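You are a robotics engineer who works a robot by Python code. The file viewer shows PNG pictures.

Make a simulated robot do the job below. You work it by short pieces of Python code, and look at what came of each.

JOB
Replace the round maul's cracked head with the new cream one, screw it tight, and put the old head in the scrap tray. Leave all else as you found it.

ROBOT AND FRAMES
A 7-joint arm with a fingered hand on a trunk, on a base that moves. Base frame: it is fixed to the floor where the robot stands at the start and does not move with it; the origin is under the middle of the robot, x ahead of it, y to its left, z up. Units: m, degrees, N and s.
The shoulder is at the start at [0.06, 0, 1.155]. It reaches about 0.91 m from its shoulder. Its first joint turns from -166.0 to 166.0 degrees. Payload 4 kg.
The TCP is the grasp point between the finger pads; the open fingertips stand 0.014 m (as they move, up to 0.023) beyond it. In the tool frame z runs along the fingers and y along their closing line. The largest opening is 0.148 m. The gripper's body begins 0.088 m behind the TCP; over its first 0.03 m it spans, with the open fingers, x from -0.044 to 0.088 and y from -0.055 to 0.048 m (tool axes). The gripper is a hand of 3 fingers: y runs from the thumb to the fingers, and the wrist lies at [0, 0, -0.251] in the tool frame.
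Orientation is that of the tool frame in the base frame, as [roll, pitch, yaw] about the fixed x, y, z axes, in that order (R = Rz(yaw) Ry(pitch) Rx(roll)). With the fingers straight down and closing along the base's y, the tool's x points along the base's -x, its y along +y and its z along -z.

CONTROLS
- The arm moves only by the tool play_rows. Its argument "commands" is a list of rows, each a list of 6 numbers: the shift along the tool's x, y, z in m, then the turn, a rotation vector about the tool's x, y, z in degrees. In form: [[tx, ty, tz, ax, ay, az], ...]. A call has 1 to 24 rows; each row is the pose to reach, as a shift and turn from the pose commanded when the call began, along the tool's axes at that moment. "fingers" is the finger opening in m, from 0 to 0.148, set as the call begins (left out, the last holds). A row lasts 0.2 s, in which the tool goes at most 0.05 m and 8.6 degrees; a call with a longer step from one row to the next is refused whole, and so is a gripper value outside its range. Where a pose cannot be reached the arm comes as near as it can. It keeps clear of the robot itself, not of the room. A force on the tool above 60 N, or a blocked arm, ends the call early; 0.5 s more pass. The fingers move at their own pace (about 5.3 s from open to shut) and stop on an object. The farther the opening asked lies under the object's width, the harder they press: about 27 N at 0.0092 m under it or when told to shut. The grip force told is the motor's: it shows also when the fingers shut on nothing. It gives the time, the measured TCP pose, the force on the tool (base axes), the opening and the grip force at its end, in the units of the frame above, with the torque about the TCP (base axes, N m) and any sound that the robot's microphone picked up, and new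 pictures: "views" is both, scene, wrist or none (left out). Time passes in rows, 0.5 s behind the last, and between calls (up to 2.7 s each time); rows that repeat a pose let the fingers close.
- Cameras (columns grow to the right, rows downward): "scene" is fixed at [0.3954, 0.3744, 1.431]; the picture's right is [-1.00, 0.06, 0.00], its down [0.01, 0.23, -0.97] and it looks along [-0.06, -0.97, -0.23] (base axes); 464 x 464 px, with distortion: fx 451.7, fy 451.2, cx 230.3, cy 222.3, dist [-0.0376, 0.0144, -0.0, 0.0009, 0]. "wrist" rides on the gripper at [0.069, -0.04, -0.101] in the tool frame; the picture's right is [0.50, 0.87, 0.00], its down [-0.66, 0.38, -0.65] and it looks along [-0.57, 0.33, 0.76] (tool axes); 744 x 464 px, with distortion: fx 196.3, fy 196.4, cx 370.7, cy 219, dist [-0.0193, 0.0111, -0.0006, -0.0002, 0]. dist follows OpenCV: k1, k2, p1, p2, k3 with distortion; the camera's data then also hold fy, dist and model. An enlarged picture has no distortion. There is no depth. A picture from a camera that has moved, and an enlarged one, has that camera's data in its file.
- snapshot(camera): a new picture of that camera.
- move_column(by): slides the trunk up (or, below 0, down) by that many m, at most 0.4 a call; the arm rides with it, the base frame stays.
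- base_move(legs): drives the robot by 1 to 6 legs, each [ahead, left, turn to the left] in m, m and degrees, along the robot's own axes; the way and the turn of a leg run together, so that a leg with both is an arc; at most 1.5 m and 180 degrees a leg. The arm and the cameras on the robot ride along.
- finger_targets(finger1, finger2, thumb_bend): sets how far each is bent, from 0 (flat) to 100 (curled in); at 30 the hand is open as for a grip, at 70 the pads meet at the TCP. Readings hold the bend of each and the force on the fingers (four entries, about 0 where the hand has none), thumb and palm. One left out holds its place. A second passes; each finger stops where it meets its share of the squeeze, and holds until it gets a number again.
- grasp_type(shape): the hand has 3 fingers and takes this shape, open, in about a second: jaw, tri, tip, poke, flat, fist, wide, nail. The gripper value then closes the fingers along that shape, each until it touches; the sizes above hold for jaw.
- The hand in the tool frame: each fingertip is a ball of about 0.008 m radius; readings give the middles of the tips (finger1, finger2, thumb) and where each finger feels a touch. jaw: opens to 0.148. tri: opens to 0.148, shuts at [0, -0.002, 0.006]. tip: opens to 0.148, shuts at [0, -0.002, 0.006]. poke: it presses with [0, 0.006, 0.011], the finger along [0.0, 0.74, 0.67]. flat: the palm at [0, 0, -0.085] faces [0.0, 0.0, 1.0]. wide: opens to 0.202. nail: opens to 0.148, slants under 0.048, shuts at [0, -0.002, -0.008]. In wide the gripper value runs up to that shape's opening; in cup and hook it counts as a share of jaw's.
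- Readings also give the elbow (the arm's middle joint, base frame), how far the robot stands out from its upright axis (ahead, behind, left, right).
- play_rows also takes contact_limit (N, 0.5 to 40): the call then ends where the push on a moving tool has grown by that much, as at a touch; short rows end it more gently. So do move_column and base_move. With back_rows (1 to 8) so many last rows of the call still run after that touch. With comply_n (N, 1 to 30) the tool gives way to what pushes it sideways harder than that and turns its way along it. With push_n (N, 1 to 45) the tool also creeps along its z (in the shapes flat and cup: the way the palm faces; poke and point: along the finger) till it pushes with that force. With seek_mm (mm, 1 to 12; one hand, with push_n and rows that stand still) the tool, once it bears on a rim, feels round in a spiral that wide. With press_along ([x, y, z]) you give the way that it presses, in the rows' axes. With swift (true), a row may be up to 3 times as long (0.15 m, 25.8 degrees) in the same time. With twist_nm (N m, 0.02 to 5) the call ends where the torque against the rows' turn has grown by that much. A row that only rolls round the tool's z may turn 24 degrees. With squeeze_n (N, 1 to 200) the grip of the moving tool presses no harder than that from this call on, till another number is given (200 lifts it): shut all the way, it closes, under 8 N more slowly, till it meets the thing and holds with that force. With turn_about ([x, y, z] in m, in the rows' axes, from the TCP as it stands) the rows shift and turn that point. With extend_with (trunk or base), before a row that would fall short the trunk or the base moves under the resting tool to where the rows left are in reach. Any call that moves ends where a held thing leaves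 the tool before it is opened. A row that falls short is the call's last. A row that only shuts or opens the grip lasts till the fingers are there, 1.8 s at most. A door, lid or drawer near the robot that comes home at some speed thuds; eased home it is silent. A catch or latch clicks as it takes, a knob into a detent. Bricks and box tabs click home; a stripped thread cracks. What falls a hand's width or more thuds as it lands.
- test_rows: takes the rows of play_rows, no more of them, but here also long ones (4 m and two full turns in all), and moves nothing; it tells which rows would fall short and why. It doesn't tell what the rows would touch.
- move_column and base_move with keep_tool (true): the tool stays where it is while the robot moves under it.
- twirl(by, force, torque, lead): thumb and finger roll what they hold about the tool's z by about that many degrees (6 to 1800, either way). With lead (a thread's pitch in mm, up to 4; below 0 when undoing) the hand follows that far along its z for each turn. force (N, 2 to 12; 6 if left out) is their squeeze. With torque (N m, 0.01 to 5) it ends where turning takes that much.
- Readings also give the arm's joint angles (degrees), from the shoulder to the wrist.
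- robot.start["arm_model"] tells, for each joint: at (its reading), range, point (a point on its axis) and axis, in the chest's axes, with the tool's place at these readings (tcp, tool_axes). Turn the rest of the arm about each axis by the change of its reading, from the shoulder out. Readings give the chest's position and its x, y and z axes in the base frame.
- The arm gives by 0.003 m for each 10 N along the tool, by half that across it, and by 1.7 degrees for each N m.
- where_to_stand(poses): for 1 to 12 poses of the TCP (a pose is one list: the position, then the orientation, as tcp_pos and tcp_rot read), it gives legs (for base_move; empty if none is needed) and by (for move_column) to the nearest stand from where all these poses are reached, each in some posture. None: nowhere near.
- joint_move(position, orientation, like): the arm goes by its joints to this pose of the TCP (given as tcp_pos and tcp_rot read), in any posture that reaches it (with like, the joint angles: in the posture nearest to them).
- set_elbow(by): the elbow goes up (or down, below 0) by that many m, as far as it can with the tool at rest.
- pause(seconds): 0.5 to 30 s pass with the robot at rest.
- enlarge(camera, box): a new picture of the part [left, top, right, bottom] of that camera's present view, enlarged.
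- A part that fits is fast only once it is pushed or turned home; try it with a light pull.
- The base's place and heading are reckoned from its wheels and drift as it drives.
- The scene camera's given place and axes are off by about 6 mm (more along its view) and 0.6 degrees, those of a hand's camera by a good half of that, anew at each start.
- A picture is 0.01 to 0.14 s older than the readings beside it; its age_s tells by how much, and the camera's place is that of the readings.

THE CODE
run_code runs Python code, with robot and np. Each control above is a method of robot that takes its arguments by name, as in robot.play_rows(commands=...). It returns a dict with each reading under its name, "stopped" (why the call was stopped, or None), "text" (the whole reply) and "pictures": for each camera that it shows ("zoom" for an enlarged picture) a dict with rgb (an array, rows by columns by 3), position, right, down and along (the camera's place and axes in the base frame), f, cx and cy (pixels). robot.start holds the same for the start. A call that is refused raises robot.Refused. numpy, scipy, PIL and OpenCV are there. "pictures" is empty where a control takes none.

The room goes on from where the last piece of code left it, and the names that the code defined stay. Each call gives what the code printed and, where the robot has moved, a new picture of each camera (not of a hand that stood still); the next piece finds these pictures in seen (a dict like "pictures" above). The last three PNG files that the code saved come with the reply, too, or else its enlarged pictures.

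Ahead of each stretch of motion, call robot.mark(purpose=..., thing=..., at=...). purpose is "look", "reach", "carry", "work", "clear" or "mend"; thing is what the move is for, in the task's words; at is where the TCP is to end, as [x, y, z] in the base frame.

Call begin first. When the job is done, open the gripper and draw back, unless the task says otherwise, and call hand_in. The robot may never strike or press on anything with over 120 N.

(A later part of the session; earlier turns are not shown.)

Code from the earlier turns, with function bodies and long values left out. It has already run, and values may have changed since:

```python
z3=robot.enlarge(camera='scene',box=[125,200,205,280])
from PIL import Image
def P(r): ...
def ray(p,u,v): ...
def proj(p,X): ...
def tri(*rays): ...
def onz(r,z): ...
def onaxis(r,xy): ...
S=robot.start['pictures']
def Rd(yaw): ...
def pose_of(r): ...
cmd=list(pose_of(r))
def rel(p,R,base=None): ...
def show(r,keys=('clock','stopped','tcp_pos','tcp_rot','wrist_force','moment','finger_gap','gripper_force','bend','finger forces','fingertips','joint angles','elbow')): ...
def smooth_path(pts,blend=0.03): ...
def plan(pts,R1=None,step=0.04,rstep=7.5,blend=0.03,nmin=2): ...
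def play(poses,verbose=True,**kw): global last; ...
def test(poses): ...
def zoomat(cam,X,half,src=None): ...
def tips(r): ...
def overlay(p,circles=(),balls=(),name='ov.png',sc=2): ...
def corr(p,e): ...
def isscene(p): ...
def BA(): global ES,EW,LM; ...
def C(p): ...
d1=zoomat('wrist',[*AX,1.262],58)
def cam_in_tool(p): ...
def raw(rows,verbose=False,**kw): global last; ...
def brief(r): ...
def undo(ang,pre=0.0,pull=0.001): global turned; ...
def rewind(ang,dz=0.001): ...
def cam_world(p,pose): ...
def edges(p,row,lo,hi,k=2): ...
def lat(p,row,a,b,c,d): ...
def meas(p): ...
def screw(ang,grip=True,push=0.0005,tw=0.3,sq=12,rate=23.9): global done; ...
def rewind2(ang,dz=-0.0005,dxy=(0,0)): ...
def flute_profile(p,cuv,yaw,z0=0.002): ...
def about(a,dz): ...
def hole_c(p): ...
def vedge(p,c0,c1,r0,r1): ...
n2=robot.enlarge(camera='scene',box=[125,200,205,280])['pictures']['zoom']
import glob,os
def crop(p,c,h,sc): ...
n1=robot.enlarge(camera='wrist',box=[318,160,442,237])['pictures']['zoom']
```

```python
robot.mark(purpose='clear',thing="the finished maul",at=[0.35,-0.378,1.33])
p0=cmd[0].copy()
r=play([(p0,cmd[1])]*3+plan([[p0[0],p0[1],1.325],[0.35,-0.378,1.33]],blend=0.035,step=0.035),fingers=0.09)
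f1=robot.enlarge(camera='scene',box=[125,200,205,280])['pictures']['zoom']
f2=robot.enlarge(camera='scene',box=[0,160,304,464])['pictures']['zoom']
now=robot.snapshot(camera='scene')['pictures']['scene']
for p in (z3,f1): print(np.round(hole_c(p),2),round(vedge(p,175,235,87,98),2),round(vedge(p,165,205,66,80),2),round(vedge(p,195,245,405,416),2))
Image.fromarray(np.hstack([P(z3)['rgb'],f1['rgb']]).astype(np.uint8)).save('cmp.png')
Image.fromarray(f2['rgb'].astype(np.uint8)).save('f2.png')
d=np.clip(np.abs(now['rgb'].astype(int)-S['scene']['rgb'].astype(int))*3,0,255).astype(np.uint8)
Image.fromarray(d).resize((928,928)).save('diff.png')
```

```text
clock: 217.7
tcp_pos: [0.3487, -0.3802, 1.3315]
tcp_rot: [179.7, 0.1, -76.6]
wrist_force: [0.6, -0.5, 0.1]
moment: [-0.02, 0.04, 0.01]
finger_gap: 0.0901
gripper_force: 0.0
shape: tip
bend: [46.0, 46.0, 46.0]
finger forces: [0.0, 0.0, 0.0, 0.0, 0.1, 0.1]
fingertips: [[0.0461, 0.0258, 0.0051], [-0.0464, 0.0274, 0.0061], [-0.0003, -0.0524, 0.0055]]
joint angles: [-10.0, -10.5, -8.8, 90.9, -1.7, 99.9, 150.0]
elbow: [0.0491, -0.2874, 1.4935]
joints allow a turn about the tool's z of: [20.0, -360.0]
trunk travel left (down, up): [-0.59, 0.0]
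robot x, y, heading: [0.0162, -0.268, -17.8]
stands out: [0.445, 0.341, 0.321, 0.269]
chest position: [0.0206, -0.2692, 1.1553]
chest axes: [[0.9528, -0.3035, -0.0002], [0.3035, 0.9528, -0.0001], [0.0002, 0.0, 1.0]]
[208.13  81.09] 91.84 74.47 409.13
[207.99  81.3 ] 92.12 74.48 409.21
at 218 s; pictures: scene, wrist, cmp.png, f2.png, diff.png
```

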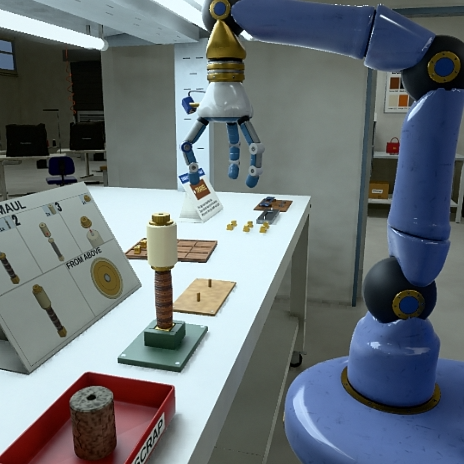

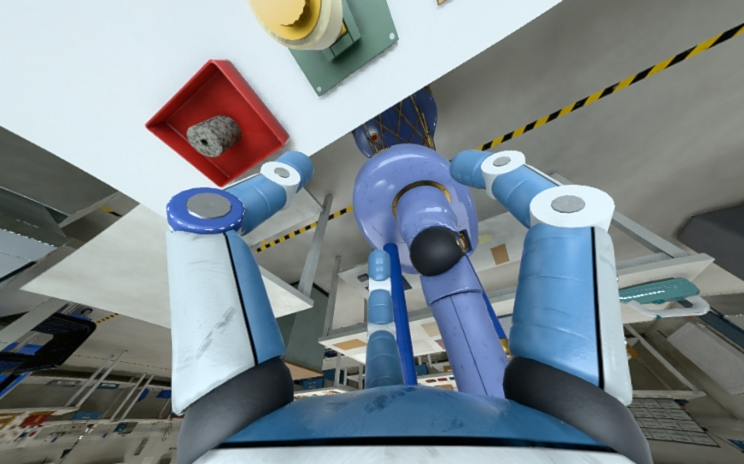

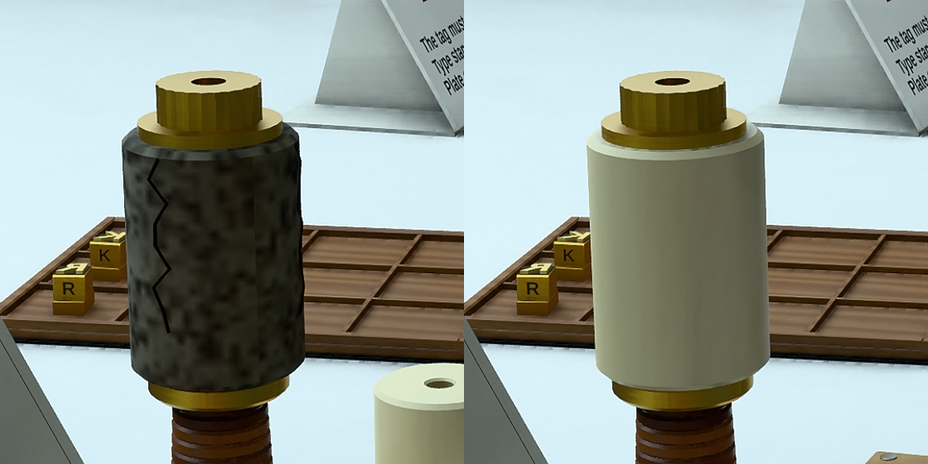

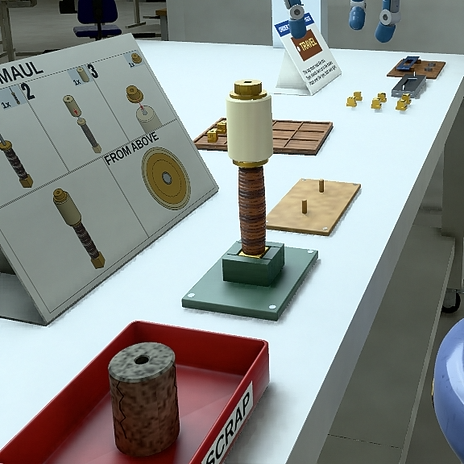

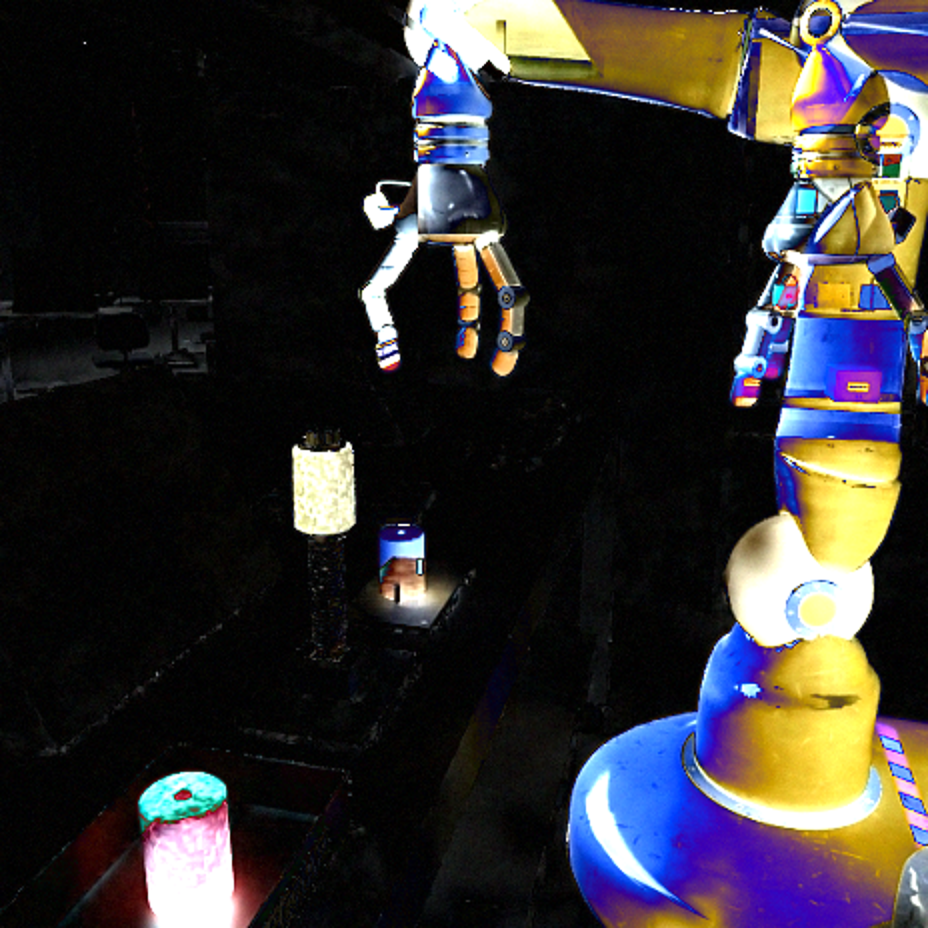

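Request:
hand_in()

```text
Handed in.
```

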